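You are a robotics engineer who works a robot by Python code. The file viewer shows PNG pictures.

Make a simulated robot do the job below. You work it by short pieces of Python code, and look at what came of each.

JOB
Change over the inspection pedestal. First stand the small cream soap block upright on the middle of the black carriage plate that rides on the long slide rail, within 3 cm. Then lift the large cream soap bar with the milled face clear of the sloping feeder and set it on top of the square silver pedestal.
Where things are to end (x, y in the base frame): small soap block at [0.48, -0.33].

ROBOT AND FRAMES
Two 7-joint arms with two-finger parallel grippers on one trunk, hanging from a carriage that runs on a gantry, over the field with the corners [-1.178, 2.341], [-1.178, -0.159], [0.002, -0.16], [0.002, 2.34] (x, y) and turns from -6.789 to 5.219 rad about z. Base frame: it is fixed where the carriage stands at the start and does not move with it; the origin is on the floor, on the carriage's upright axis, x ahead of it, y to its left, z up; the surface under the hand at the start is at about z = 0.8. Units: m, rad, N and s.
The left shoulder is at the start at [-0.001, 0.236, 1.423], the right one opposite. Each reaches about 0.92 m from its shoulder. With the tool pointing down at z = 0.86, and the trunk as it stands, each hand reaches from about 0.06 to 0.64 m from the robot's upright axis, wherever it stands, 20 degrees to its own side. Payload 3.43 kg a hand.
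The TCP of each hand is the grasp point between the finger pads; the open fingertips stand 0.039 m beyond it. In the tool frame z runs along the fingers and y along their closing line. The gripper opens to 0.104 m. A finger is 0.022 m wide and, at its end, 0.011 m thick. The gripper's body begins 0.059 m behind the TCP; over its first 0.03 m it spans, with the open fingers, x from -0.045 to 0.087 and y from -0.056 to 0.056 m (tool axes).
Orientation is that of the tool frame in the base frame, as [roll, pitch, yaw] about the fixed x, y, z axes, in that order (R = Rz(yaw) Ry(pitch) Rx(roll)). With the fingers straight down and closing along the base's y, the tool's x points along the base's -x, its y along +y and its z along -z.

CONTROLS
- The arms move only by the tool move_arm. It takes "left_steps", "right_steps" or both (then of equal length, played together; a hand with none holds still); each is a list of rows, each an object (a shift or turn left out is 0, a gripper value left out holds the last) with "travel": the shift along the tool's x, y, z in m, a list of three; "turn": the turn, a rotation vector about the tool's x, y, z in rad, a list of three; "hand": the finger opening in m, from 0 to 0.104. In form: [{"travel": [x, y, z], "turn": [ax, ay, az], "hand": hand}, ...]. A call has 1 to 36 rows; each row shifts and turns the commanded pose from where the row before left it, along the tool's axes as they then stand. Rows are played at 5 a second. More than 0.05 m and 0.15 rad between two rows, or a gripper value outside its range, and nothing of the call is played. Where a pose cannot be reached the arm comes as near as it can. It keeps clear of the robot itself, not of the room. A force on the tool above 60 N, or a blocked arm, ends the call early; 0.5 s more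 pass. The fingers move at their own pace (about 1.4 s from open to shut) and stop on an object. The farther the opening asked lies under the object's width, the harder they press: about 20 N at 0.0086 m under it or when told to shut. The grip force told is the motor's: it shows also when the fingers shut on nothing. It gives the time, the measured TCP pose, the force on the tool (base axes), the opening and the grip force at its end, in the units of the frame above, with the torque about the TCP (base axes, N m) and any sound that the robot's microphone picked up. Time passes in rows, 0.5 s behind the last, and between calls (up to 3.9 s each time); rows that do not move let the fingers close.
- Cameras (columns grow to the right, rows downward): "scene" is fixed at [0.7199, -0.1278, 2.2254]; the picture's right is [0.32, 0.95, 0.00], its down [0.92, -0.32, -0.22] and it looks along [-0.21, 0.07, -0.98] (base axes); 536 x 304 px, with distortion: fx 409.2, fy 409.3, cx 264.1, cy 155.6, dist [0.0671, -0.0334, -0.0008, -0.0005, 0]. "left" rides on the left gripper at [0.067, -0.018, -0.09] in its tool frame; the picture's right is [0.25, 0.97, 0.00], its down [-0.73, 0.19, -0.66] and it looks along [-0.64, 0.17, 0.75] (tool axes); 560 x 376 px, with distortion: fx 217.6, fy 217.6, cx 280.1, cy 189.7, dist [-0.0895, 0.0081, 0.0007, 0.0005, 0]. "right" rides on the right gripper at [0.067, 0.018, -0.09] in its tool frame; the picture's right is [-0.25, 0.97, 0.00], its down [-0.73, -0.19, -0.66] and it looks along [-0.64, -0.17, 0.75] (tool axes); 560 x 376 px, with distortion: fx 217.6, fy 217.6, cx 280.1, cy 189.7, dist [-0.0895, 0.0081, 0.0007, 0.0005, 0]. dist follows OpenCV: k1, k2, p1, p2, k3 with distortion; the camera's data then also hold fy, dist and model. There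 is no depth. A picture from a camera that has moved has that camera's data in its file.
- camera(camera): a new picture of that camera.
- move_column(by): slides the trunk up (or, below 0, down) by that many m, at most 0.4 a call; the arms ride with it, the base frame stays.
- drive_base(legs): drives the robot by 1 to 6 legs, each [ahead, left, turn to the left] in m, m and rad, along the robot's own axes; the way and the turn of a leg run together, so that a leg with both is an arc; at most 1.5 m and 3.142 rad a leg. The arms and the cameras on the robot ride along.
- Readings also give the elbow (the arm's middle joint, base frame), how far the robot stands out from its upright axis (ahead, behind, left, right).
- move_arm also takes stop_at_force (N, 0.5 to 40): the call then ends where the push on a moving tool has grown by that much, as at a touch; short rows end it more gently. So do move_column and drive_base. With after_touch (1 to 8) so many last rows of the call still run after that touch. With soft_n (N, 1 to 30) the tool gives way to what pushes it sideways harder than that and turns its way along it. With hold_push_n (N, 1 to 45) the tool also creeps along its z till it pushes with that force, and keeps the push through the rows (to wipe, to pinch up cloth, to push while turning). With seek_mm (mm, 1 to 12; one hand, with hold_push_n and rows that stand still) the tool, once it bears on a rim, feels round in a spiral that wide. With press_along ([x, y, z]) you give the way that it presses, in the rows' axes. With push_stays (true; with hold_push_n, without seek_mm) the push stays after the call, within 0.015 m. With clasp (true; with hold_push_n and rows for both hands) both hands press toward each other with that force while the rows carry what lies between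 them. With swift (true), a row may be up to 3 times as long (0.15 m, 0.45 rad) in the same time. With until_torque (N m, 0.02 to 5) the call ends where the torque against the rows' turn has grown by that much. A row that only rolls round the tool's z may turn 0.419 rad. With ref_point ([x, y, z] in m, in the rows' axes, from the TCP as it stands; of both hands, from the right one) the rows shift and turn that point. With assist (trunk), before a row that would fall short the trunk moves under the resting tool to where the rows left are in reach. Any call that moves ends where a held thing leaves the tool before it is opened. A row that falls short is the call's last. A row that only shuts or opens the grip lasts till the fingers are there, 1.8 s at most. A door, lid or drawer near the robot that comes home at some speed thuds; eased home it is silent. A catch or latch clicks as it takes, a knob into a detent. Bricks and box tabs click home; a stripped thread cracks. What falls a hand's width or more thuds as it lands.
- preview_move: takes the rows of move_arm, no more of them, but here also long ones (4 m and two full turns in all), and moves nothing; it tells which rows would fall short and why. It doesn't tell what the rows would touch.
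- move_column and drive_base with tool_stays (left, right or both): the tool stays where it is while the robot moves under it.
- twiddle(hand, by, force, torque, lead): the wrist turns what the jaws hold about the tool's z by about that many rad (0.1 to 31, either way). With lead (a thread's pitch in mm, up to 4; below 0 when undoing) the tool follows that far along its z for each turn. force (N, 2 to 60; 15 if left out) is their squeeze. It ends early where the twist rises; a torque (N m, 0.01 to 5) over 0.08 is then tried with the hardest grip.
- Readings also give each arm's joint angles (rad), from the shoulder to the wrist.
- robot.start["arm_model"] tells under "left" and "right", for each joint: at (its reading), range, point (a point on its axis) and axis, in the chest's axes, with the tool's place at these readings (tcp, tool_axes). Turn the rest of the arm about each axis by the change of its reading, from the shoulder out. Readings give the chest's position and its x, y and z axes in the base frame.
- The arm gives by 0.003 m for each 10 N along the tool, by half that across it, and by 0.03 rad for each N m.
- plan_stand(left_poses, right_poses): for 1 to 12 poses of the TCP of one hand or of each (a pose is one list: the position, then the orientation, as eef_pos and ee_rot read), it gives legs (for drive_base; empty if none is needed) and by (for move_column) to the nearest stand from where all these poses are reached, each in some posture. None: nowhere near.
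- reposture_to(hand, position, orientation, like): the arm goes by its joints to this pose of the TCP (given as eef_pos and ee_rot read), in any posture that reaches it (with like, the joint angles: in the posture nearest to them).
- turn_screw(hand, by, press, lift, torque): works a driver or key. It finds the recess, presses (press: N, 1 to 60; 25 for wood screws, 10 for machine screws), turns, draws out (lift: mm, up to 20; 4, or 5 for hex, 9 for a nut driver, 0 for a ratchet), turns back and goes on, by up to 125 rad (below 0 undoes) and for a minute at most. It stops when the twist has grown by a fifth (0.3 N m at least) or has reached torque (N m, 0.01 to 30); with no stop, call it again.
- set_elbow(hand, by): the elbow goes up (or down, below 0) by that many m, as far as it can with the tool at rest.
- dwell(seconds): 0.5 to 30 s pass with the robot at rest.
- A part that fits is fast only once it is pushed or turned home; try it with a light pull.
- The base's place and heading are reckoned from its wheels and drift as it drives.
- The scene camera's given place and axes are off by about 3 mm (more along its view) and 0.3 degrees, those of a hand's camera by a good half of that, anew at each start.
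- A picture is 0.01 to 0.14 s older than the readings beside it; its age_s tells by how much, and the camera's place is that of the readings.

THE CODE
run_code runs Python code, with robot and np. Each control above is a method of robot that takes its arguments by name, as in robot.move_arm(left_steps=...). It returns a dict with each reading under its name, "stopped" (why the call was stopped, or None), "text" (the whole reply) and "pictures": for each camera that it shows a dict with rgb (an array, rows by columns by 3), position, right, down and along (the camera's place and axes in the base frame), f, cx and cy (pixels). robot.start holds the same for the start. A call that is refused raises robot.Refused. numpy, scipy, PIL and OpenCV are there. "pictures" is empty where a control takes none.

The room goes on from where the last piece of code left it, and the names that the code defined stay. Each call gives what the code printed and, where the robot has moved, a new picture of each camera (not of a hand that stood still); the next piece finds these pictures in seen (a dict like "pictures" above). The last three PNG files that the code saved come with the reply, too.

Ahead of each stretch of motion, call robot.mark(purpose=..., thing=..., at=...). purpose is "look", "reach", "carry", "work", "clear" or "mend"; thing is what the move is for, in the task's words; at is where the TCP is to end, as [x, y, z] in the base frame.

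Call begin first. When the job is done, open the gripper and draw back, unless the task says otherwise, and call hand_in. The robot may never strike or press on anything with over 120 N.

Request:
begin()

```text
The code runs in /workdir/runs/start0.
time: 0.0
left_eef_pos: [0.5868, 0.2216, 1.1594]
left_ee_rot: [-3.141, 0.0, -3.141]
left_force: [-0.1, 0.2, 0.9]
left_moment: [0.0, 0.01, 0.01]
left_gripper_width: 0.1039
left_finger_force: 0.1
left_joint angles: [-0.024, 0.517, 0.508, 1.033, 1.857, 2.85, 1.881]
left_elbow: [0.2361, 0.2317, 1.2316]
right_eef_pos: [0.419, -0.2285, 1.1739]
right_ee_rot: [-3.141, 0.006, 3.141]
right_force: [-1.0, -0.5, -1.1]
right_moment: [-0.02, 0.03, 0.01]
right_gripper_width: 0.104
right_finger_force: 0.1
right_joint angles: [-0.021, -0.59, 1.658, 0.998, 1.847, 2.859, 1.868]
right_elbow: [0.0688, -0.2352, 1.2426]
trunk travel left (down, up): [-0.436, 0.204]
robot x, y, heading: [0.0037, -0.0035, -0.002]
stands out: [0.646, 0.163, 0.309, 0.308]
chest position: [-0.0, -0.0003, 1.422]
chest axes: [[1.0, 0.0, 0.0], [0.0, 1.0, 0.0], [0.0, 0.0, 1.0]]
at 0 s; pictures: scene, right, left
```

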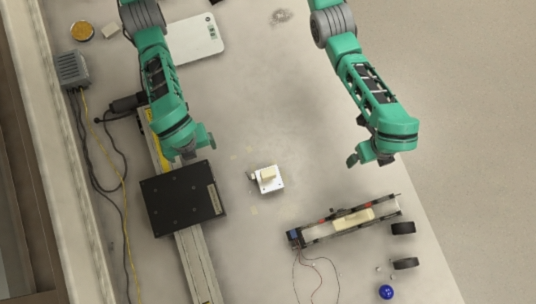

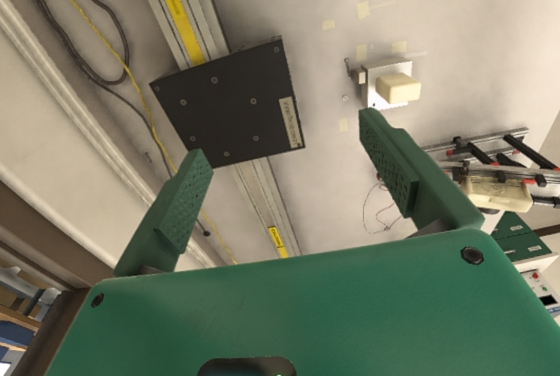

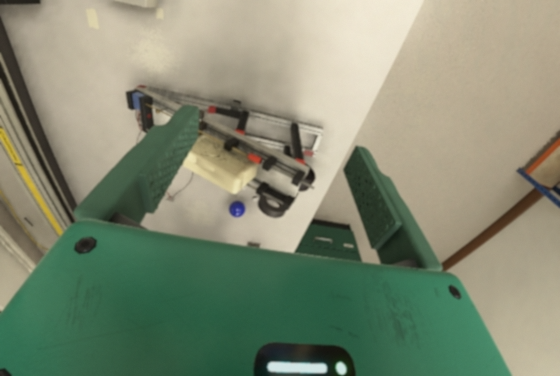

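```python
from PIL import Image
import cv2
S=robot.start
print(S.keys())
P0=S['pictures']
for k,v in P0.items():
    print(k,{a:(b if a!='rgb' else b.shape) for a,b in v.items()})
def crop(pic,box,sc,name):
    im=Image.fromarray(pic['rgb']).crop(box)
    im=im.resize((im.width*sc,im.height*sc),Image.BICUBIC); im.save(name)
crop(P0['scene'],(130,140,440,304),4,'a.png')
crop(P0['right'],(320,30,560,240),5,'b.png')
crop(P0['left'],(110,60,350,240),5,'c.png')
print(S['arm_model'])
```

```text
dict_keys(['stopped', 'text', 'time', 'left_eef_pos', 'left_ee_rot', 'left_force', 'left_moment', 'left_gripper_width', 'left_finger_force', 'left_joint angles', 'left_elbow', 'right_eef_pos', 'right_ee_rot', 'right_force', 'right_moment', 'right_gripper_width', 'right_finger_force', 'right_joint angles', 'right_elbow', 'trunk travel left (down, up)', 'robot x, y, heading', 'stands out', 'chest position', 'chest axes', 'pictures', 'arm_model'])
scene {'position': array([ 0.7199, -0.1278,  2.2254]), 'right': array([0.3248, 0.9458, 0.    ]), 'down': array([ 0.9231, -0.317 , -0.2177]), 'along': array([-0.2059,  0.0707, -0.976 ]), 'f': 409.2, 'cx': 264.1, 'cy': 155.6, 'fy': 409.3, 'dist': array([ 0.0671, -0.0334, -0.0008, -0.0005,  0.    ]), 'model': 'radial', 'age_s': 0.05, 'rgb': (304, 536, 3)}
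right {'position': array([ 0.3502, -0.2107,  1.2641]), 'right': array([ 2.529e-01,  9.675e-01, -4.000e-04]), 'down': array([ 0.7265, -0.1896,  0.6605]), 'along': array([ 0.6389, -0.1673, -0.7508]), 'f': 217.6, 'cx': 280.1, 'cy': 189.7, 'fy': 217.6, 'dist': array([-0.0895,  0.0081,  0.0007,  0.0005,  0.    ]), 'model': 'radial', 'age_s': 0.042, 'rgb': (376, 560, 3)}
left {'position': array([0.5192, 0.2044, 1.2486]), 'right': array([-2.545e-01,  9.671e-01, -5.000e-04]), 'down': array([0.7288, 0.1921, 0.6573]), 'along': array([ 0.6357,  0.1669, -0.7537]), 'f': 217.6, 'cx': 280.1, 'cy': 189.7, 'fy': 217.6, 'dist': array([-0.0895,  0.0081,  0.0007,  0.0005,  0.    ]), 'model': 'radial', 'age_s': 0.04, 'rgb': (376, 560, 3)}
{'left': {'at': [-0.02478, 0.51714, 0.50772, 1.03289, 1.85633, 2.85012, 1.88112], 'range': [[-1.8675, 1.8675], [-1.15192, 2.16421], [-0.45379, 1.65806], [0.03491, 2.56563], [-2.86234, 2.86234], [-2.86234, 2.86234], [-3.00197, 3.00197]], 'point': [[0.0, 0.2359, 0.1028], [0.0, 0.2359, 0.0], [0.0799, 0.2339, -0.1405], [0.2376, 0.23, -0.1924], [0.3616, 0.2269, -0.1691], [0.5878, 0.2213, -0.0493], [0.5878, 0.2213, -0.1193]], 'axis': [[0.0, 0.0, 1.0], [-0.0249, -0.9997, 0.0], [-0.0249, -0.9997, 0.0], [-0.0249, -0.9997, 0.0], [-0.8834, 0.022, -0.4681], [-0.8246, 0.2644, 0.5001], [-0.0001, 0.0, 1.0]], 'slides': [False, False, False, False, False, False, False], 'tcp': [0.5878, 0.2213, -0.2638], 'tool_axes': [[-1.0, -0.0001, -0.0001], [-0.0001, 1.0, 0.0], [0.0001, 0.0, -1.0]]}, 'right': {'at': [-0.02042, -0.59079, 1.65754, 0.99833, 1.84726, 2.85937, 1.86803], 'range': [[-1.8675, 1.8675], [-1.15192, 2.16421], [-0.45379, 1.65806], [0.03491, 2.56563], [-2.86234, 2.86234], [-2.86234, 2.86234], [-3.00197, 3.00197]], 'point': [[0.0, -0.2359, 0.1028], [0.0, -0.2359, 0.0],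 [-0.09, -0.2378, -0.1343], [0.0696, -0.2345, -0.1795], [0.1935, -0.232, -0.1554], [0.4189, -0.2273, -0.0339], [0.4192, -0.2274, -0.1039]], 'axis': [[0.0, 0.0, -1.0], [0.0204, -0.9998, 0.0], [0.0204, -0.9998, 0.0], [0.0204, -0.9998, 0.0], [0.8801, 0.018, 0.4744], [0.8305, 0.2534, -0.4961], [0.005, -0.0002, -1.0]], 'slides': [False, False, False, False, False, False, False], 'tcp': [0.42, -0.2274, -0.2484], 'tool_axes': [[-1.0, 0.0001, -0.005], [0.0001, 1.0, -0.0002], [0.005, -0.0002, -1.0]]}}
at 0 s; pictures: a.png, b.png, c.png
```

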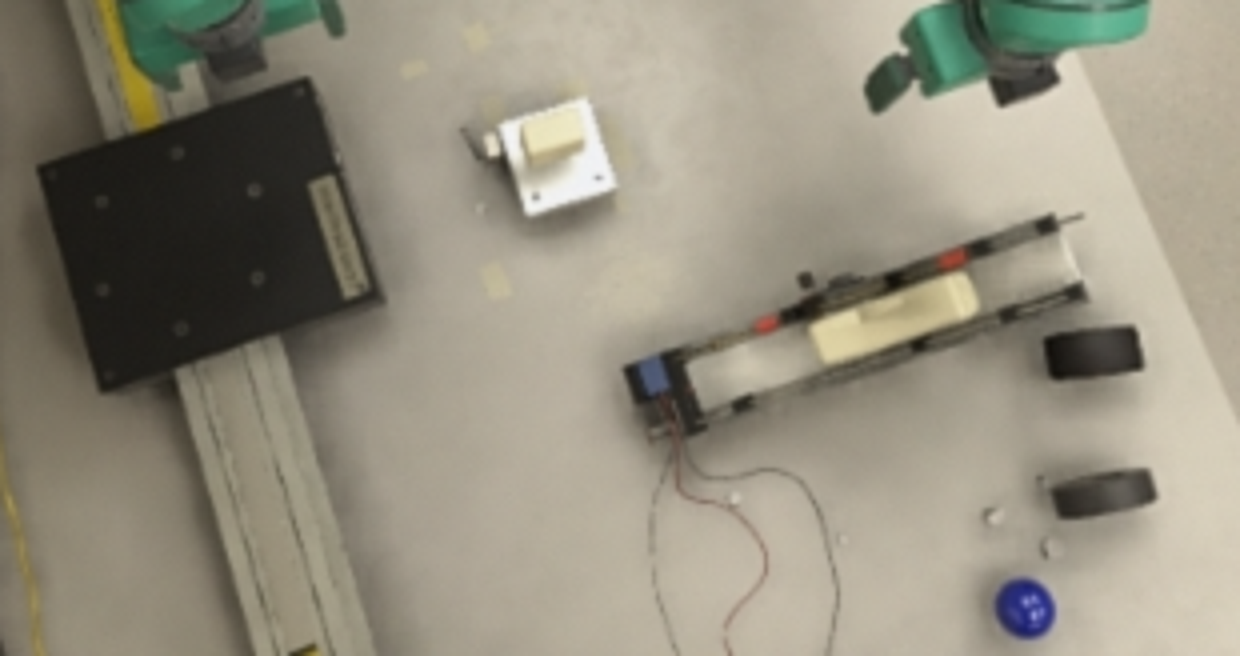

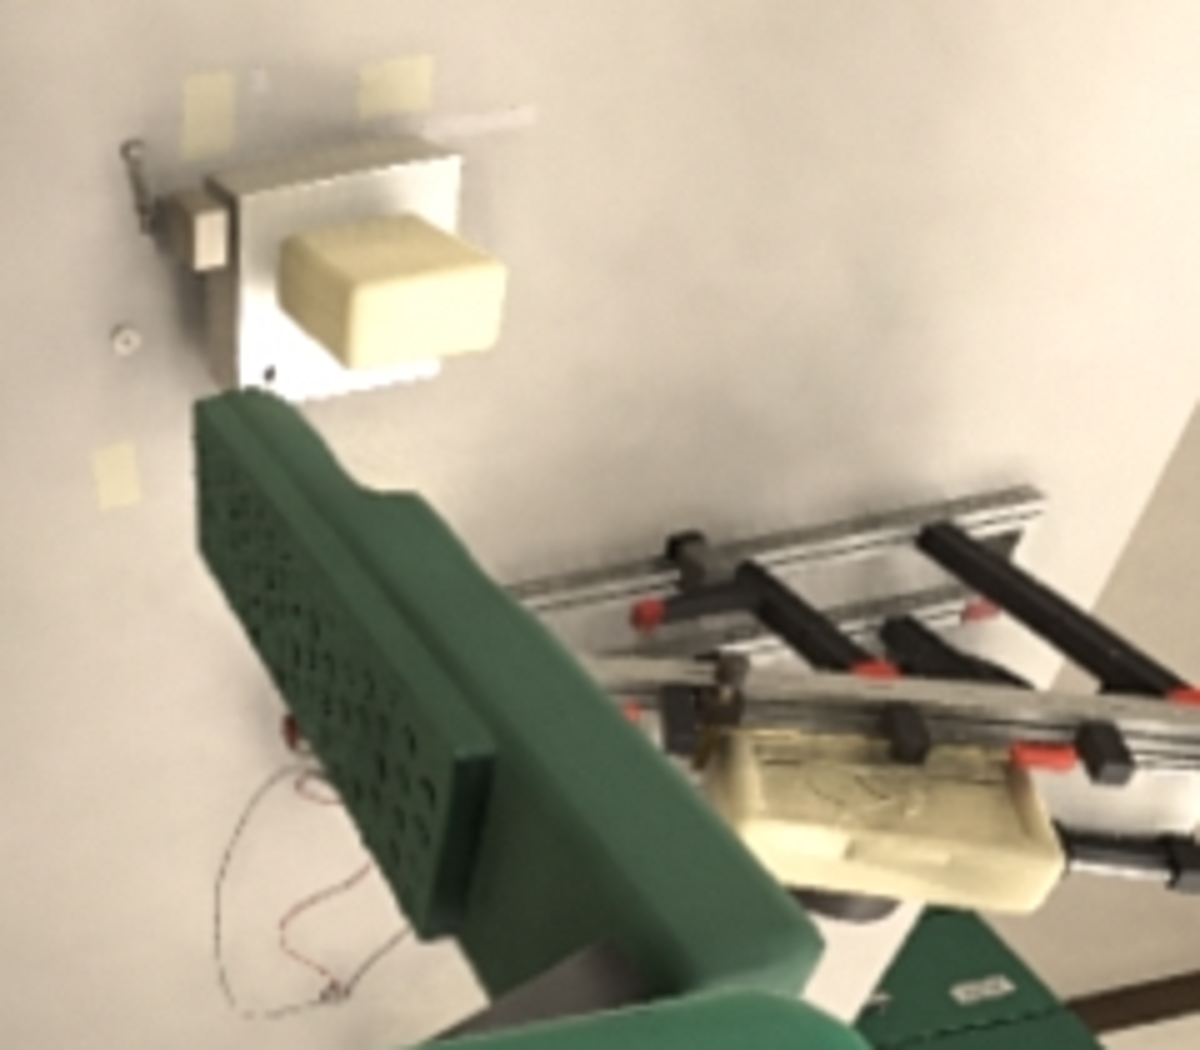

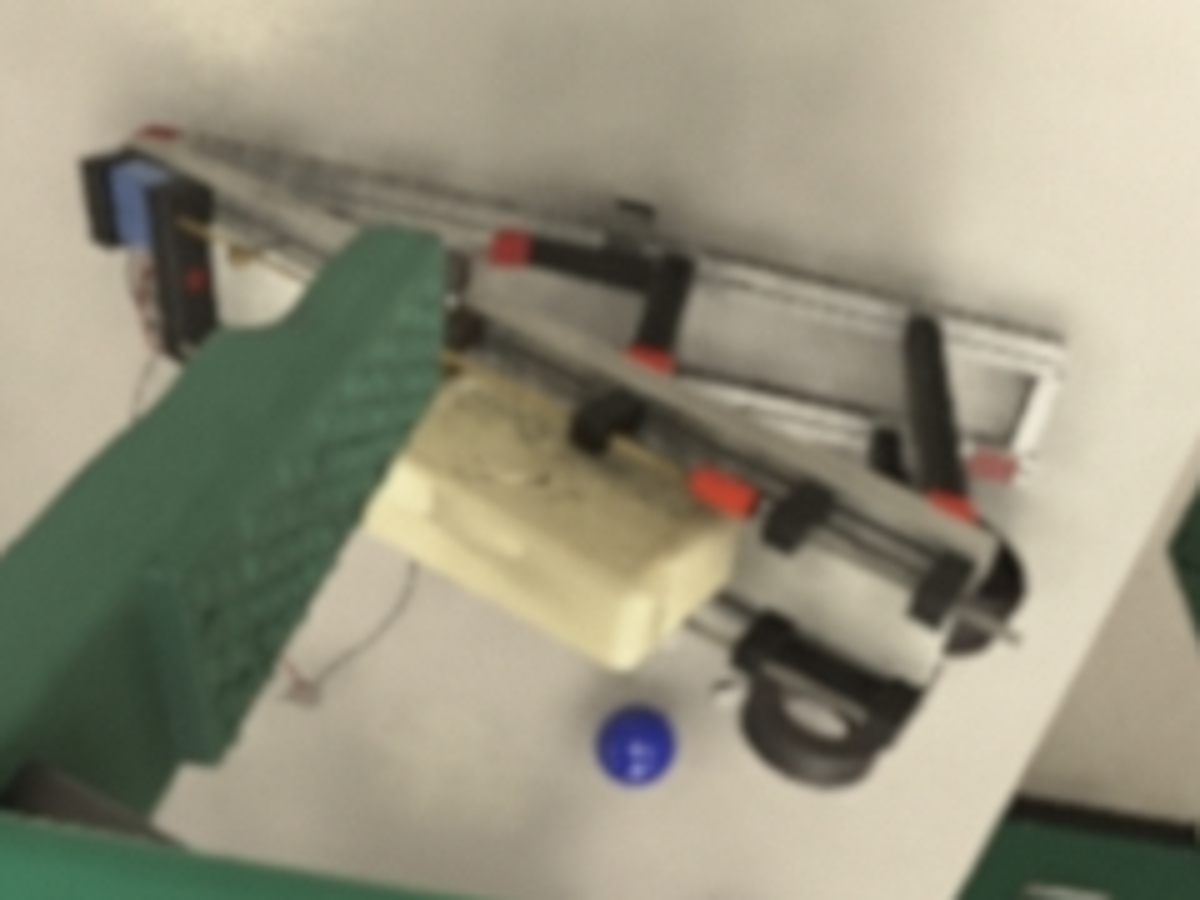

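```python
from scipy.spatial.transform import Rotation as Rot
from PIL import ImageDraw
np.set_printoptions(precision=4,suppress=True)
def K(p): return np.array([[p['f'],0,p['cx']],[0,p.get('fy',p['f']),p['cy']],[0,0,1.]])
def Rc(p): return np.array([p['right'],p['down'],p['along']]).T
def ray(p,uv):
    n=cv2.undistortPointsIter(np.array([[uv]],float),K(p),np.array(p['dist']),None,None,(3,100,1e-9))[0,0]
    d=Rc(p)@np.array([n[0],n[1],1]); return np.array(p['position']),d/np.linalg.norm(d)
def onz(p,uv,z):
    o,d=ray(p,uv); return o+d*(z-o[2])/d[2]
def proj(p,X):
    X=np.atleast_2d(X).astype(float); c=(X-np.array(p['position']))@Rc(p)
    return cv2.projectPoints(c,np.zeros(3),np.zeros(3),K(p),np.array(p['dist']))[0][:,0]
def tri(*obs):
    A=np.zeros((3,3));b=np.zeros(3)
    for p,uv in obs:
        o,d=ray(p,uv);M=np.eye(3)-np.outer(d,d);A+=M;b+=M@o
    X=np.linalg.solve(A,b)
    return X,[np.round(proj(p,X)[0]-uv,1) for p,uv in obs]
def avg(cam,n=8):
    ps=[robot.camera(camera=cam)['pictures'][cam] for i in range(n)]
    p=dict(ps[-1]); p['rgb']=np.mean([q['rgb'].astype(float) for q in ps],0).round().astype(np.uint8); return p
def crop(pic,box,sc,name,pts=None,lines=None,grid=10):
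    im=Image.fromarray(pic['rgb']).crop(box)
    im=im.resize((im.width*sc,im.height*sc),Image.BICUBIC)
    d=ImageDraw.Draw(im)
    f=lambda u,v:((u-box[0]+.5)*sc,(v-box[1]+.5)*sc)
    if grid:
        for u in range(-(-box[0]//grid)*grid,box[2],grid):
            x,_=f(u,0); d.line([x,0,x,8],fill='red'); d.text((x+2,8),str(u),fill='red')
        for v in range(-(-box[1]//grid)*grid,box[3],grid):
            _,y=f(0,v); d.line([0,y,8,y],fill='red'); d.text((10,y-5),str(v),fill='red')
    if pts is not None:
        for u,v in proj(pic,pts):
            x,y=f(u,v); d.ellipse([x-3,y-3,x+3,y+3],outline='red')
    if lines is not None:
        for a,b in lines:
            q=proj(pic,np.linspace(a,b,8)); d.line([f(*w) for w in q],fill='blue')
    im.save(name)
A0={c:avg(c) for c in ['scene','right','left']}
crop(A0['scene'],(240,155,300,205),18,'a.png')
crop(A0['right'],(340,45,430,120),12,'b.png')
crop(A0['scene'],(280,180,420,260),9,'c.png')
```

```text
at 0 s; pictures: a.png, b.png, c.png
```

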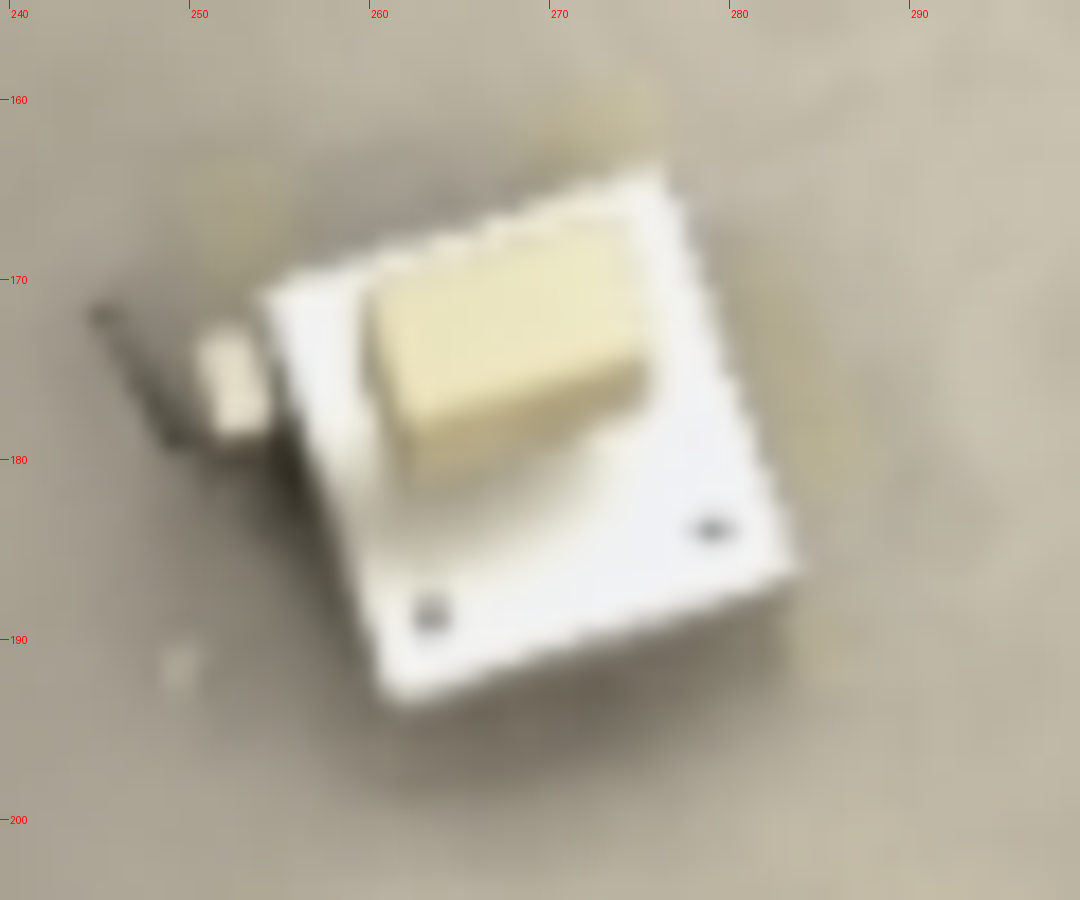

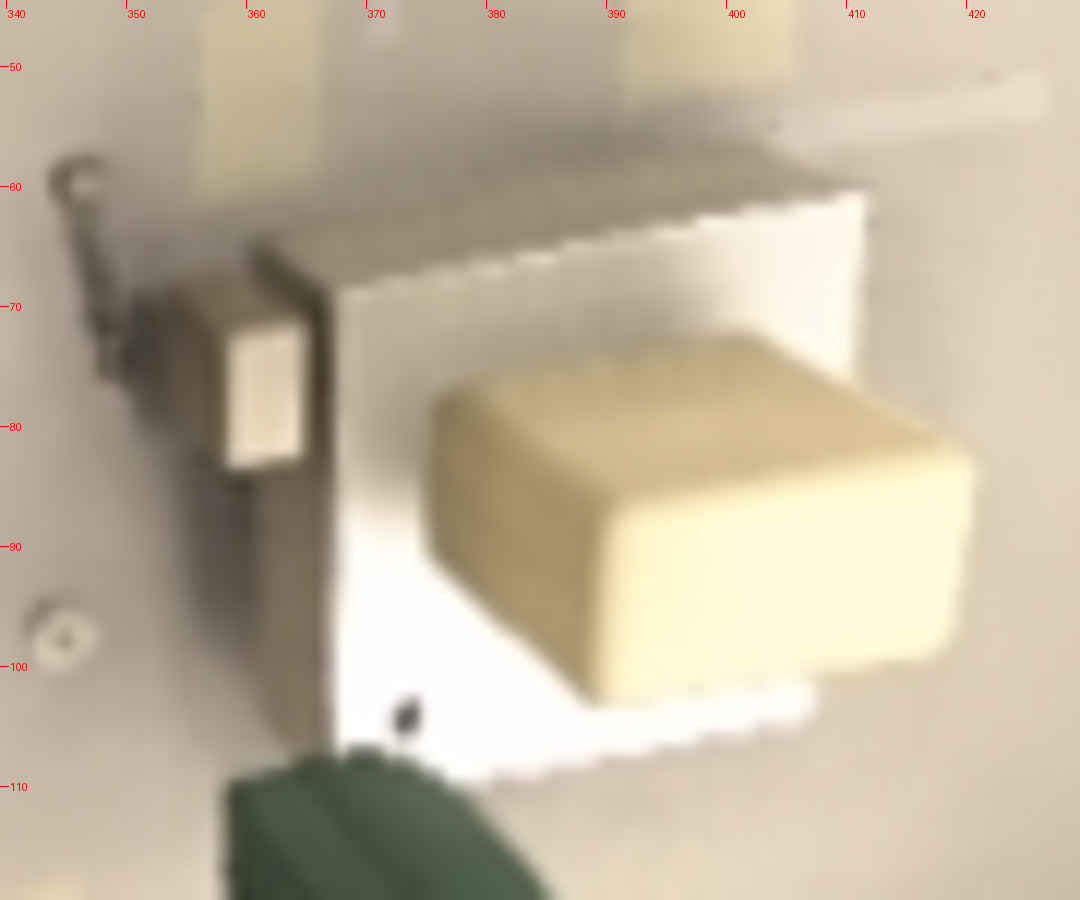

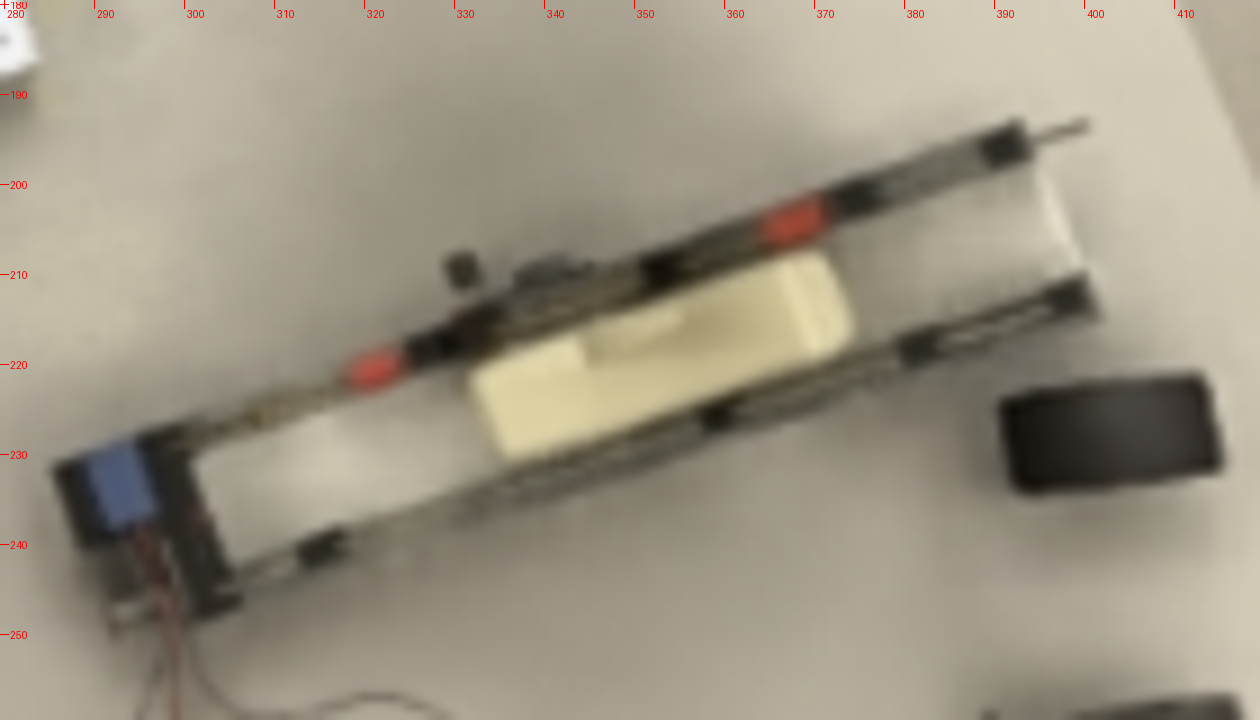

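```python
sc,rt,lf=A0['scene'],A0['right'],A0['left']
for n,a,b in [('ped near right',(253.8,170.6),(367.4,68.8)),('ped near left',(276.2,163.6),(411.8,60.5)),('ped far left',(283.8,186.3),(407.3,104)),('hole',(263.5,188.7),(373.4,104.2)),
 ('blk nr',(259.8,170.3),(390,86)),('blk nl',(273.8,166),(421,82)),('blk fl',(275.6,174),(418.6,99)),('blk fr',(262,178.3),(388.5,103.7)),('washer',(249.4,191.6),(344.8,97.8)),('post',(252.5,175.7),(361.6,77.5))]:
    print(n,*tri((sc,a),(rt,b)))
crop(sc,(130,150,240,245),10,'a.png')
crop(rt,(140,25,320,180),6,'b.png')
crop(lf,(170,90,330,210),8,'c.png')
```

```text
ped near right [ 0.4682 -0.0801  0.8453] [array([-0.4,  0.5]), array([ 1. , -0.8])]
ped near left [0.4704 0.0005 0.8433] [array([-0.4,  0.7]), array([ 1.4, -1.2])]
ped far left [ 0.5525 -0.0009  0.842 ] [array([-0.4,  0.6]), array([ 1.1, -0.8])]
hole [ 0.5377 -0.0691  0.8431] [array([-0.5,  0.5]), array([ 1.1, -0.7])]
blk nr [ 0.4849 -0.0634  0.9061] [array([-0.4,  0.5]), array([ 1.2, -0.9])]
blk nl [ 0.4871 -0.0155  0.9102] [array([-0.3,  0.6]), array([ 1.2, -1. ])]
blk fl [ 0.514  -0.0184  0.9129] [array([-0.2,  0.4]), array([ 0.8, -0.6])]
blk fr [ 0.5128 -0.0656  0.9089] [array([-0.5,  0.6]), array([ 1.4, -0.9])]
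washer [ 0.5262 -0.1168  0.8077] [array([-0.4,  0.3]), array([ 0.8, -0.5])]
post [ 0.4826 -0.0898  0.8406] [array([-0.4,  0.4]), array([ 1. , -0.7])]
at 0 s; pictures: a.png, b.png, c.png
```

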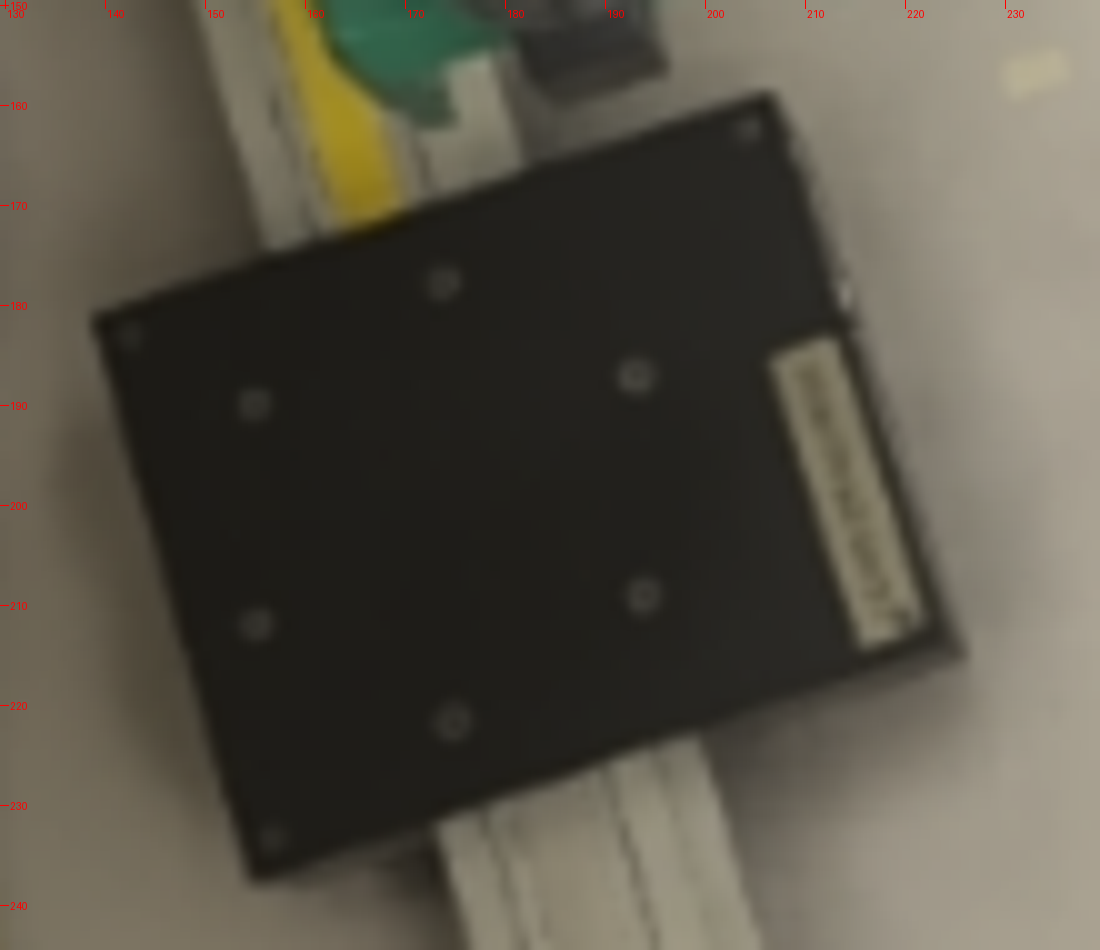

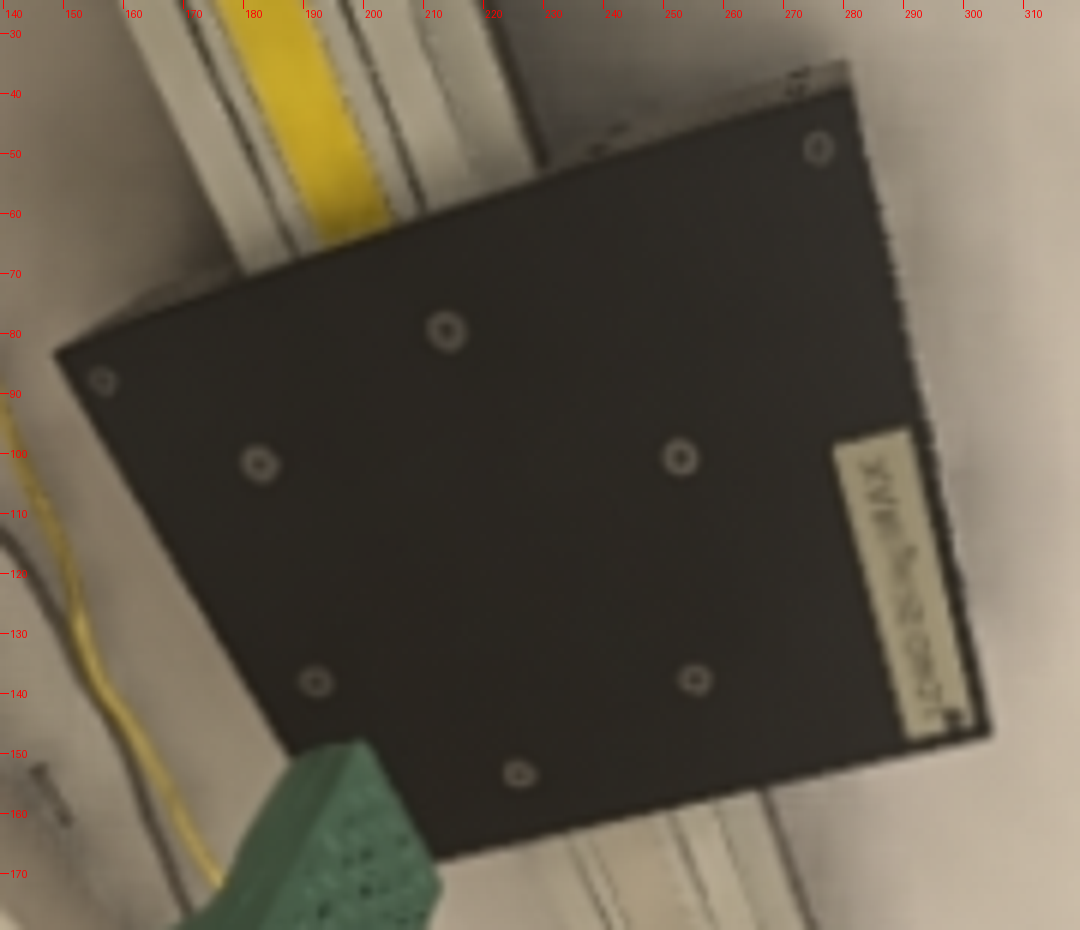

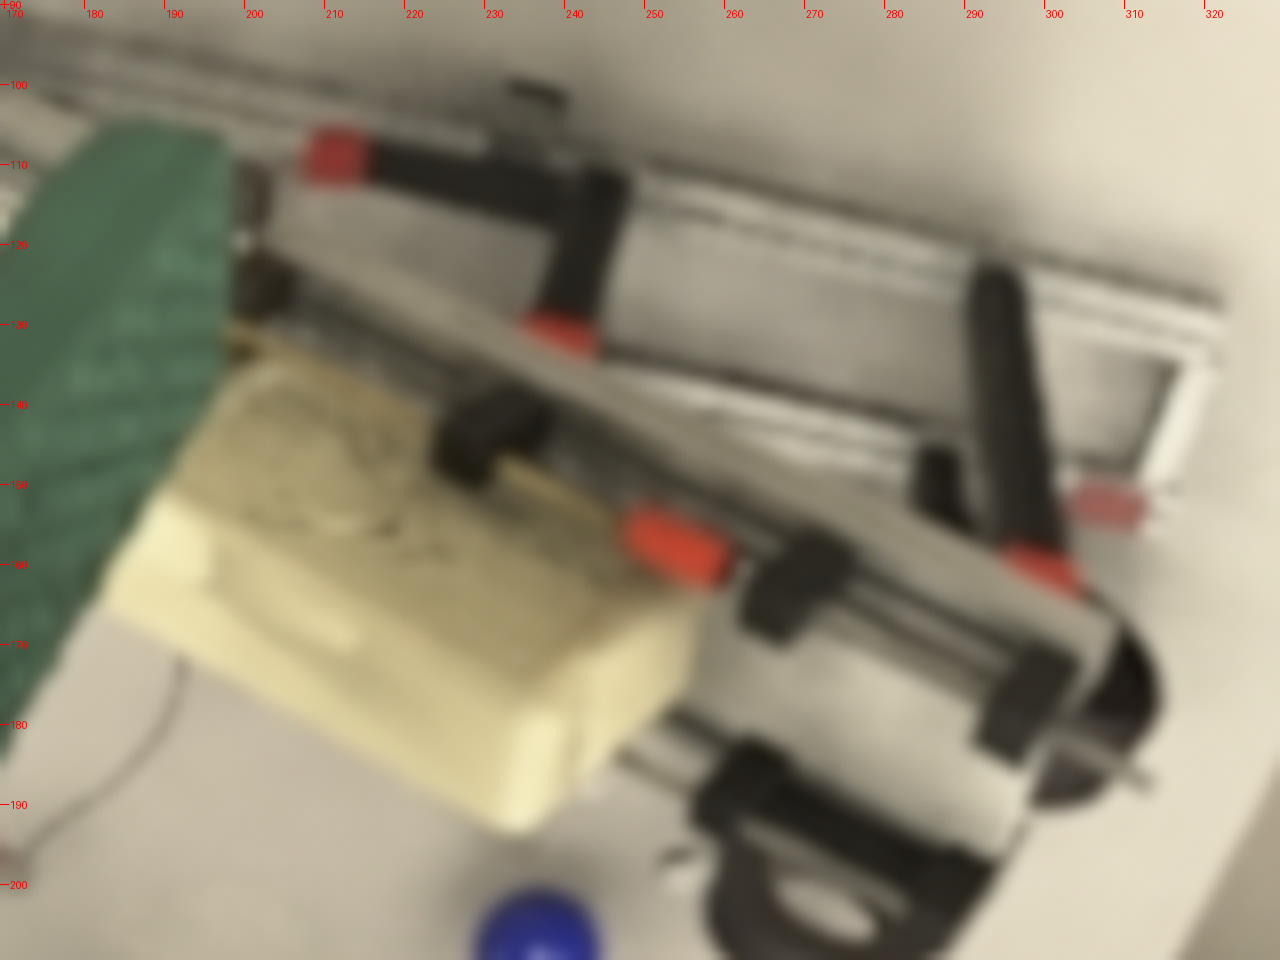

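```python
bolts=[((173.7,177.8),(213.9,79.5)),((193.1,187.1),(252.9,100.5)),((193.8,209),(255.3,137.6)),((174.8,221.7),(226,153.4)),((155,211.9),(192.1,138)),((154.9,189.8),(182.7,101.8))]
B=[]
for a,b in bolts:
    X,e=tri((sc,a),(rt,b));B.append(X);print(X,e)
print(np.mean(B,0))
crop(rt,(430,120,560,220),10,'a.png')
crop(lf,(110,70,210,150),10,'b.png')
```

```text
[ 0.4116 -0.3378  0.8881] [array([-0.2, -0. ]), array([0.4, 0. ])]
[ 0.4619 -0.2872  0.887 ] [array([-0.4,  0. ]), array([ 0.7, -0.1])]
[ 0.531  -0.3059  0.886 ] [array([-0.4,  0.1]), array([ 0.7, -0.1])]
[ 0.5497 -0.3753  0.8854] [array([-0.5, -0. ]), array([ 0.7, -0. ])]
[ 0.4989 -0.4258  0.8865] [array([-0.3, -0.1]), array([0.4, 0. ])]
[ 0.43   -0.4063  0.8886] [array([-0.2, -0.1]), array([0.4, 0.1])]
[ 0.4805 -0.3564  0.8869]
at 0 s; pictures: a.png, b.png
```

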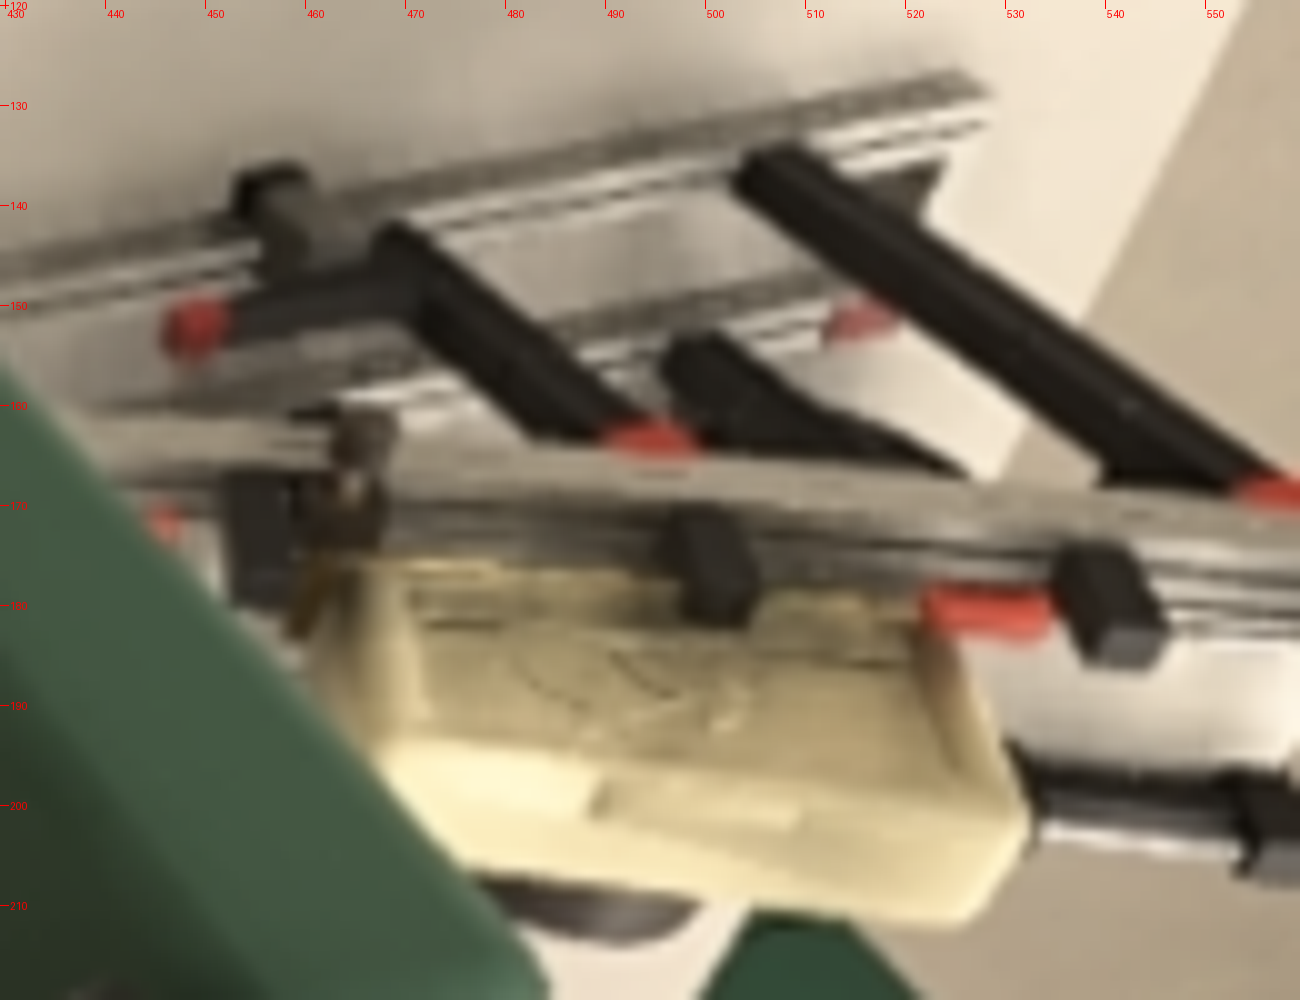

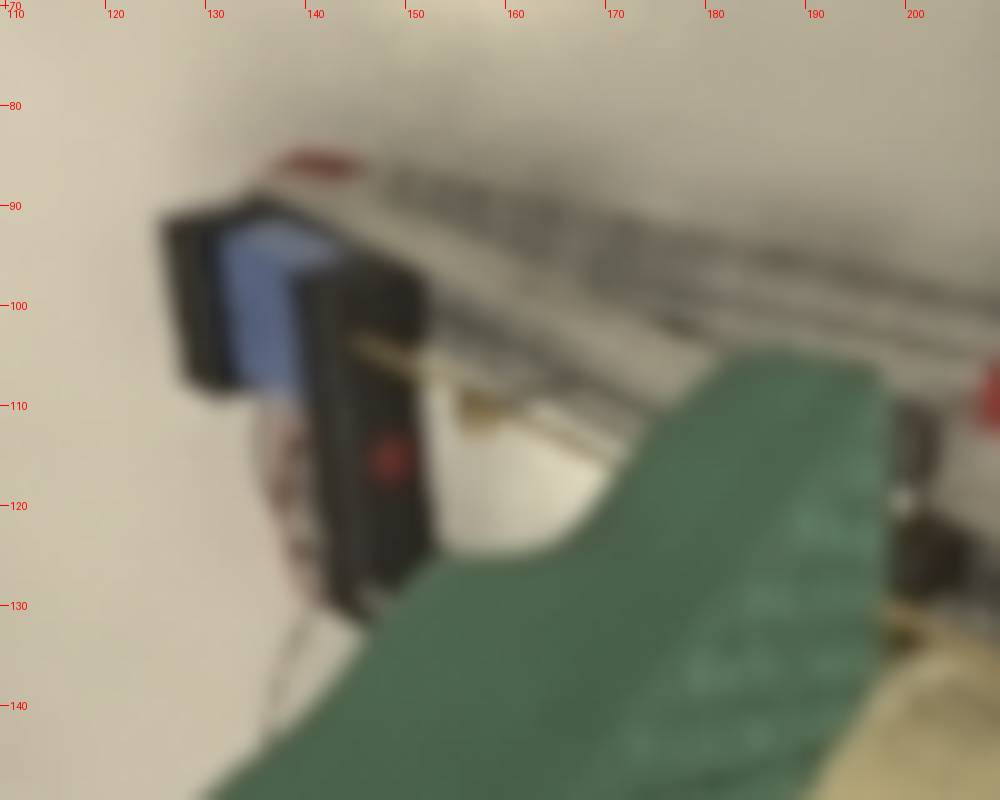

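```python
C=np.array([onz(sc,u,0.887) for u in [(138.5,181),(206.7,158.4),(223.5,214),(154.3,238)]]);print(C,C.mean(0))
for n,o in [('red',[(sc,(367.8,204)),(rt,(528.2,180.7)),(lf,(254,157.7))]),
 ('post3 top',[(sc,(374.5,201.5)),(rt,(541.5,184.3)),(lf,(266,166))]),
 ('post2 top',[(sc,(353,209.5)),(rt,(501.5,180)),(lf,(227.5,147))]),
 ('post4 top',[(sc,(391,195.7)),(lf,(295,181))]),
 ('rod end',[(sc,(400.3,193.5)),(lf,(313.3,187.5))]),
 ('ball',[(sc,(386,291.5)),(lf,(236.8,208.5))]),
 ('bar hi near',[(sc,(369.5,207.3)),(rt,(532,201)),(lf,(237,178))]),
 ('bar hi far',[(sc,(373,218)),(rt,(526,212)),(lf,(234,193.5))]),
 ('bar lo near',[(sc,(331.7,221)),(rt,(466,194.5)),(lf,(189.5,151))]),
 ('bar lo far',[(sc,(335.3,231)),(lf,(182,165.5))]),
 ('notch',[(sc,(344.5,220.5)),(rt,(488,201.5)),(lf,(195.5,162.5))]),
 ('notch2',[(sc,(355.5,215.5)),(rt,(509,202.5)),(lf,(214,170))]),
 ('red low',[(sc,(321.2,220.5)),(rt,(449,152.3)),(lf,(211.5,109))]),
 ('blue',[(sc,(293,233)),(lf,(135.5,101))]),
 ]:
    print(n,*tri(*o))
```

```text
[[ 0.3845 -0.4488  0.887 ]
 [ 0.3843 -0.2154  0.887 ]
 [ 0.5783 -0.2183  0.887 ]
 [ 0.5784 -0.449   0.887 ]] [ 0.4814 -0.3329  0.887 ]
red [0.7031 0.2116 0.9675] [array([-0.4,  1. ]), array([ 1.7, -0.6]), array([ 0. , -0.4])]
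post3 top [0.7036 0.23   0.982 ] [array([-0.1,  1.2]), array([ 2.3, -1. ]), array([-0.7, -0.5])]
post2 top [0.7046 0.1673 0.9503] [array([-0.2,  1.1]), array([ 1.9, -0.6]), array([-0.5, -0.9])]
post4 top [0.7005 0.275  1.009 ] [array([-0.4,  0.1]), array([0.8, 0.4])]
rod end [0.7034 0.3031 1.0111] [array([-0.3,  0.1]), array([0.6, 0.2])]
ball [0.9782 0.1995 0.8228] [array([-0.4,  0. ]), array([0.3, 0.2])]
bar hi near [0.7156 0.1961 1.0084] [array([-1.9,  2. ]), array([ 3.8, -0.8]), array([1.9, 0.1])]
bar hi far [0.7463 0.1953 1.0093] [array([-1.6,  1.4]), array([ 2.5, -0.7]), array([1.5, 0.5])]
bar lo near [0.723  0.0991 0.9504] [array([2.6, 2.5]), array([ 3.1, -2.3]), array([-6.4, -4. ])]
bar lo far [0.7477 0.0963 0.9617] [array([1.8, 0.5]), array([-2.6, -2.3])]
notch [0.7267 0.1254 0.9787] [array([0.1, 0.8]), array([ 1.4, -1. ]), array([-1.2, -0.2])]
notch2 [0.7228 0.1575 0.9939] [array([-0.3,  0.8]), array([ 1.5, -1.1]), array([-0.6,  0.5])]
red low [0.6991 0.1027 0.8365] [array([ 5.9, -2.3]), array([-5.1,  0.6]), array([-6.2, -2.1])]
blue [ 0.7083 -0.0231  0.855 ] [array([0.1, 0.1]), array([-0.1, -0.2])]
at 0 s; pictures: none, as the robot has not moved
```

```python
last=S
def pose(h,r=None):
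    r=r or last
    return np.array(r[h+'_eef_pos']),Rot.from_euler('xyz',r[h+'_ee_rot'])
DOWN=Rot.from_matrix(np.diag([-1.,1,-1]))
def Rz(a): return Rot.from_rotvec([0,0,a])
def Rx(a): return Rot.from_rotvec([a,0,0])
def Ry(a): return Rot.from_rotvec([0,a,0])
def rows_from(p0,R0,poses,hand=None):
    rows=[];p,R=np.array(p0),R0
    for i,(q,Q) in enumerate(poses):
        row={'travel':R.inv().apply(np.array(q)-p).tolist(),'turn':(R.inv()*Q).as_rotvec().tolist()}
        if hand is not None: row['hand']=float(hand if np.isscalar(hand) else hand[i])
        rows.append(row);p,R=np.array(q),Q
    return rows
def P6(p,R): return list(map(float,p))+list(map(float,R.as_euler('xyz')))
p,R=pose('right')
Rb=Rz(np.radians(-1.5))*DOWN
print(robot.preview_move(right_steps=rows_from(p,R,[((.5,-.041,.99),Rb),((.5,-.041,.895),Rb),((.5,-.041,.99),Rb),((.48,-.331,.99),Rb),((.48,-.331,.938),Rb),((.48,-.331,1.05),Rb)]))['text'])
sl=np.radians(28.5)
nrm=np.array([0,-np.sin(sl),np.cos(sl)])
g=np.array([.733,.148,.983])
for yaw in (np.pi/2,-np.pi/2):
    Rg=Rx(sl)*Rz(yaw)*DOWN; Rp=Rz(yaw)*DOWN
    print(yaw,Rg.as_matrix())
    print(robot.plan_stand(left_poses=[P6(g+.1*nrm,Rg),P6(g,Rg),P6((.51,-.04,1.0),Rp),P6((.51,-.04,.905),Rp)])['text'])
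    p,R=pose('left')
    print(robot.preview_move(left_steps=rows_from(p,R,[(g+.1*nrm,Rg),(g,Rg)]))['text'])
```

```text
every row is in reach
1.5707963267948966 [[-0.     -1.      0.    ]
 [-0.8788  0.      0.4772]
 [-0.4772  0.     -0.8788]]
legs: [[0.0, 0.0, -1.047]]
by: -0.1
left hand would fall short: row 1, 2 (row 1: joint 7 at its end (1 is at the shoulder); short by 0.123 m and 0.96 rad; no clear posture reaches the last pose from here; with assist the robot looks for a place from which the rows are in reach)
-1.5707963267948966 [[-0.      1.      0.    ]
 [ 0.8788  0.      0.4772]
 [ 0.4772  0.     -0.8788]]
legs: [[0.0, 0.0, -1.047]]
by: -0.1
left hand would fall short: row 1, 2 (row 1: the arm is stretched; short by 0.1 m and 0.785 rad; no clear posture reaches the last pose from here; with assist the robot looks for a place from which the rows are in reach)
at 0 s; pictures: scene
```

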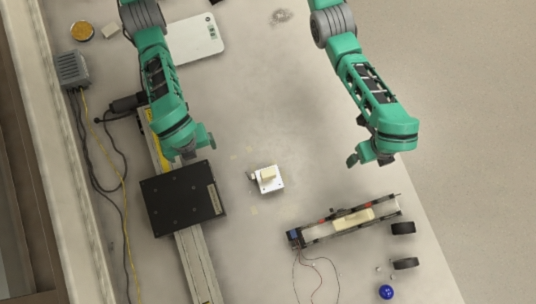

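```python
from scipy.optimize import least_squares
AM=S['arm_model']
def fk(h,q,allp=False):
    m=AM[h];R=np.eye(3);t=np.zeros(3);pts=[]
    for i in range(7):
        a=np.array(m['axis'][i]);a=a/np.linalg.norm(a);c=np.array(m['point'][i])
        pts.append(R@c+t)
        Ri=cv2.Rodrigues(a*(q[i]-m['at'][i]))[0]
        t=t+R@(c-Ri@c);R=R@Ri
    p=R@np.array(m['tcp'])+t;Q=R@np.array(m['tool_axes']).T
    return (p,Q,pts) if allp else (p,Q)
def ik(h,p,R,q0,base=(0,0,0,1.422)):
    Bz=Rz(base[2]).as_matrix()
    pc=Bz.T@(np.array(p)-[base[0],base[1],base[3]]);Qc=Bz.T@R.as_matrix()
    rg=np.array(AM[h]['range']);q0=np.clip(q0,rg[:,0]+1e-4,rg[:,1]-1e-4)
    def f(q):
        a,Q=fk(h,q);return np.r_[a-pc,.3*cv2.Rodrigues(Q.T@Qc)[0][:,0],.002*(q-q0)]
    s=least_squares(f,q0,bounds=(rg[:,0],rg[:,1]),max_nfev=40)
    return s.x,np.linalg.norm(s.fun[:6])
from scipy.spatial.transform import Slerp
def chain(h,way,base,n=4):
    q=np.array(AM[h]['at']);a,Q=fk(h,q)
    p=Rz(base[2]).apply(a)+[base[0],base[1],base[3]];R=Rz(base[2])*Rot.from_matrix(Q);out=[]
    for (p1,R1) in way:
        em=0
        for s in np.linspace(0,1,n+1)[1:]:
            q,e=ik(h,p+(np.array(p1)-p)*s,R*Rot.from_rotvec((R.inv()*R1).as_rotvec()*s),q,base);em=max(em,e)
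        out.append((q.round(2),round(em,4)));p,R=np.array(p1),R1
    return out
import time;t=time.time()
for h,bases in [('left',[(0,0,-.5,1.28),(0,0,-.75,1.32),(0,0,-1.047,1.32),(0,-.1,-.5,1.3)]),('right',[(0,0,.75,1.3),(0,0,1.05,1.3),(0,.2,.5,1.3)])]:
  for base in bases:
    for yaw in (np.pi/2,-np.pi/2):
        Rg=Rx(sl)*Rz(yaw)*DOWN; Rp=Rz(yaw)*DOWN
        o=chain(h,[(g+.1*nrm,Rg),(g,Rg),((.51,-.04,1.0),Rp),((.51,-.04,.905),Rp)],base)
        print(h,base,round(yaw,2),[e for q,e in o],o[1][0],o[3][0])
print(time.time()-t)
print([onz(sc,u,z) for u,z in [((20,0),.8),((108,300),.8),((0,0),1.0),((70,300),1.0),((72,70),.85)]])
```

```text
left (0, 0, -0.5, 1.28) 1.57 [np.float64(0.1174), np.float64(0.1181), np.float64(0.2496), np.float64(0.2471)] [ 0.29  0.83 -0.23  1.47  1.24  2.86  3.  ] [ 0.21  0.4  -0.41  2.08  1.79  2.86  3.  ]
left (0, 0, -0.5, 1.28) -1.57 [np.float64(0.0), np.float64(0.0), np.float64(0.0), np.float64(0.0)] [0.25 0.64 0.7  0.38 1.8  2.31 0.87] [-0.06 -0.28  1.09  1.08  2.23  2.41  1.21]
left (0, 0, -0.75, 1.32) 1.57 [np.float64(0.1058), np.float64(0.1064), np.float64(0.2354), np.float64(0.2329)] [ 0.59  0.67 -0.23  1.62  1.26  2.86  3.  ] [ 0.58  0.1  -0.23  2.15  1.88  2.86  3.  ]
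left (0, 0, -0.75, 1.32) -1.57 [np.float64(0.0), np.float64(0.0), np.float64(0.0), np.float64(0.0)] [0.53 0.26 1.04 0.4  1.84 2.25 0.89] [ 0.2  -0.56  1.15  1.22  2.32  2.27  1.3 ]
left (0, 0, -1.047, 1.32) 1.57 [np.float64(0.083), np.float64(0.0781), np.float64(0.2042), np.float64(0.2009)] [ 0.96  0.55 -0.23  1.78  1.26  2.86  3.  ] [ 1.03 -0.11 -0.23  2.37  1.94  2.86  3.  ]
left (0, 0, -1.047, 1.32) -1.57 [np.float64(0.0001), np.float64(0.0), np.float64(0.0), np.float64(0.0)] [ 0.91 -0.07  1.45  0.31  1.89  2.16  0.88] [ 0.57 -0.94  1.35  1.34  2.38  2.17  1.29]
left (0, -0.1, -0.5, 1.3) 1.57 [np.float64(0.0791), np.float64(0.093), np.float64(0.1956), np.float64(0.1919)] [ 0.44  0.8  -0.23  1.48  1.29  2.86  3.  ] [ 0.41  0.19 -0.24  2.11  1.84  2.86  3.  ]
left (0, -0.1, -0.5, 1.3) -1.57 [np.float64(0.0), np.float64(0.0), np.float64(0.0), np.float64(0.0)] [0.4  0.51 0.79 0.42 1.87 2.18 0.82] [ 0.15 -0.47  1.09  1.24  2.25  2.38  1.03]
right (0, 0, 0.75, 1.3) 1.57 [np.float64(0.0), np.float64(0.0054), np.float64(0.0001), np.float64(0.0)] [ 0.38  0.84 -0.22  1.3   2.86  2.12  1.32] [ 0.39 -0.55  0.9   1.57  2.16  2.49  0.95]
right (0, 0, 0.75, 1.3) -1.57 [np.float64(0.2417), np.float64(0.264), np.float64(0.2467), np.float64(0.1802)] [ 0.57  1.04 -0.23  0.98  2.34  2.86  3.  ] [ 0.73 -0.18  0.15  2.08  1.89  2.86  3.  ]
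right (0, 0, 1.05, 1.3) 1.57 [np.float64(0.0), np.float64(0.0001), np.float64(0.0), np.float64(0.0)] [0.75 0.22 0.71 1.   2.86 2.17 1.24] [ 0.8  -0.88  1.08  1.67  2.25  2.38  0.93]
right (0, 0, 1.05, 1.3) -1.57 [np.float64(0.2177), np.float64(0.2407), np.float64(0.2217), np.float64(0.1414)] [0.94 0.51 0.58 0.71 2.36 2.86 3.  ] [ 1.17 -0.27 -0.02  2.35  1.92  2.86  3.  ]
right (0, 0.2, 0.5, 1.3) 1.57 [np.float64(0.0), np.float64(0.0001), np.float64(0.0), np.float64(0.0)] [0.42 0.64 0.3  0.91 2.86 2.21 0.99] [ 0.58 -0.49  0.95  1.44  2.19  2.46  0.53]
right (0, 0.2, 0.5, 1.3) -1.57 [np.float64(0.1676), np.float64(0.1899), np.float64(0.1667), np.float64(0.0793)] [ 0.53  1.03 -0.23  1.    2.33  2.86  3.  ] [ 0.7   0.07 -0.1   2.08  1.85  2.86  3.  ]
2.8100030422210693
[array([-0.4527, -0.7038,  0.8   ]), array([ 0.7105, -0.6629,  0.8   ]), array([-0.3078, -0.6834,  1.    ]), array([ 0.6766, -0.6865,  1.    ]), array([-0.0863, -0.5725,  0.85  ])]
at 0 s; pictures: none, as the robot has not moved
```

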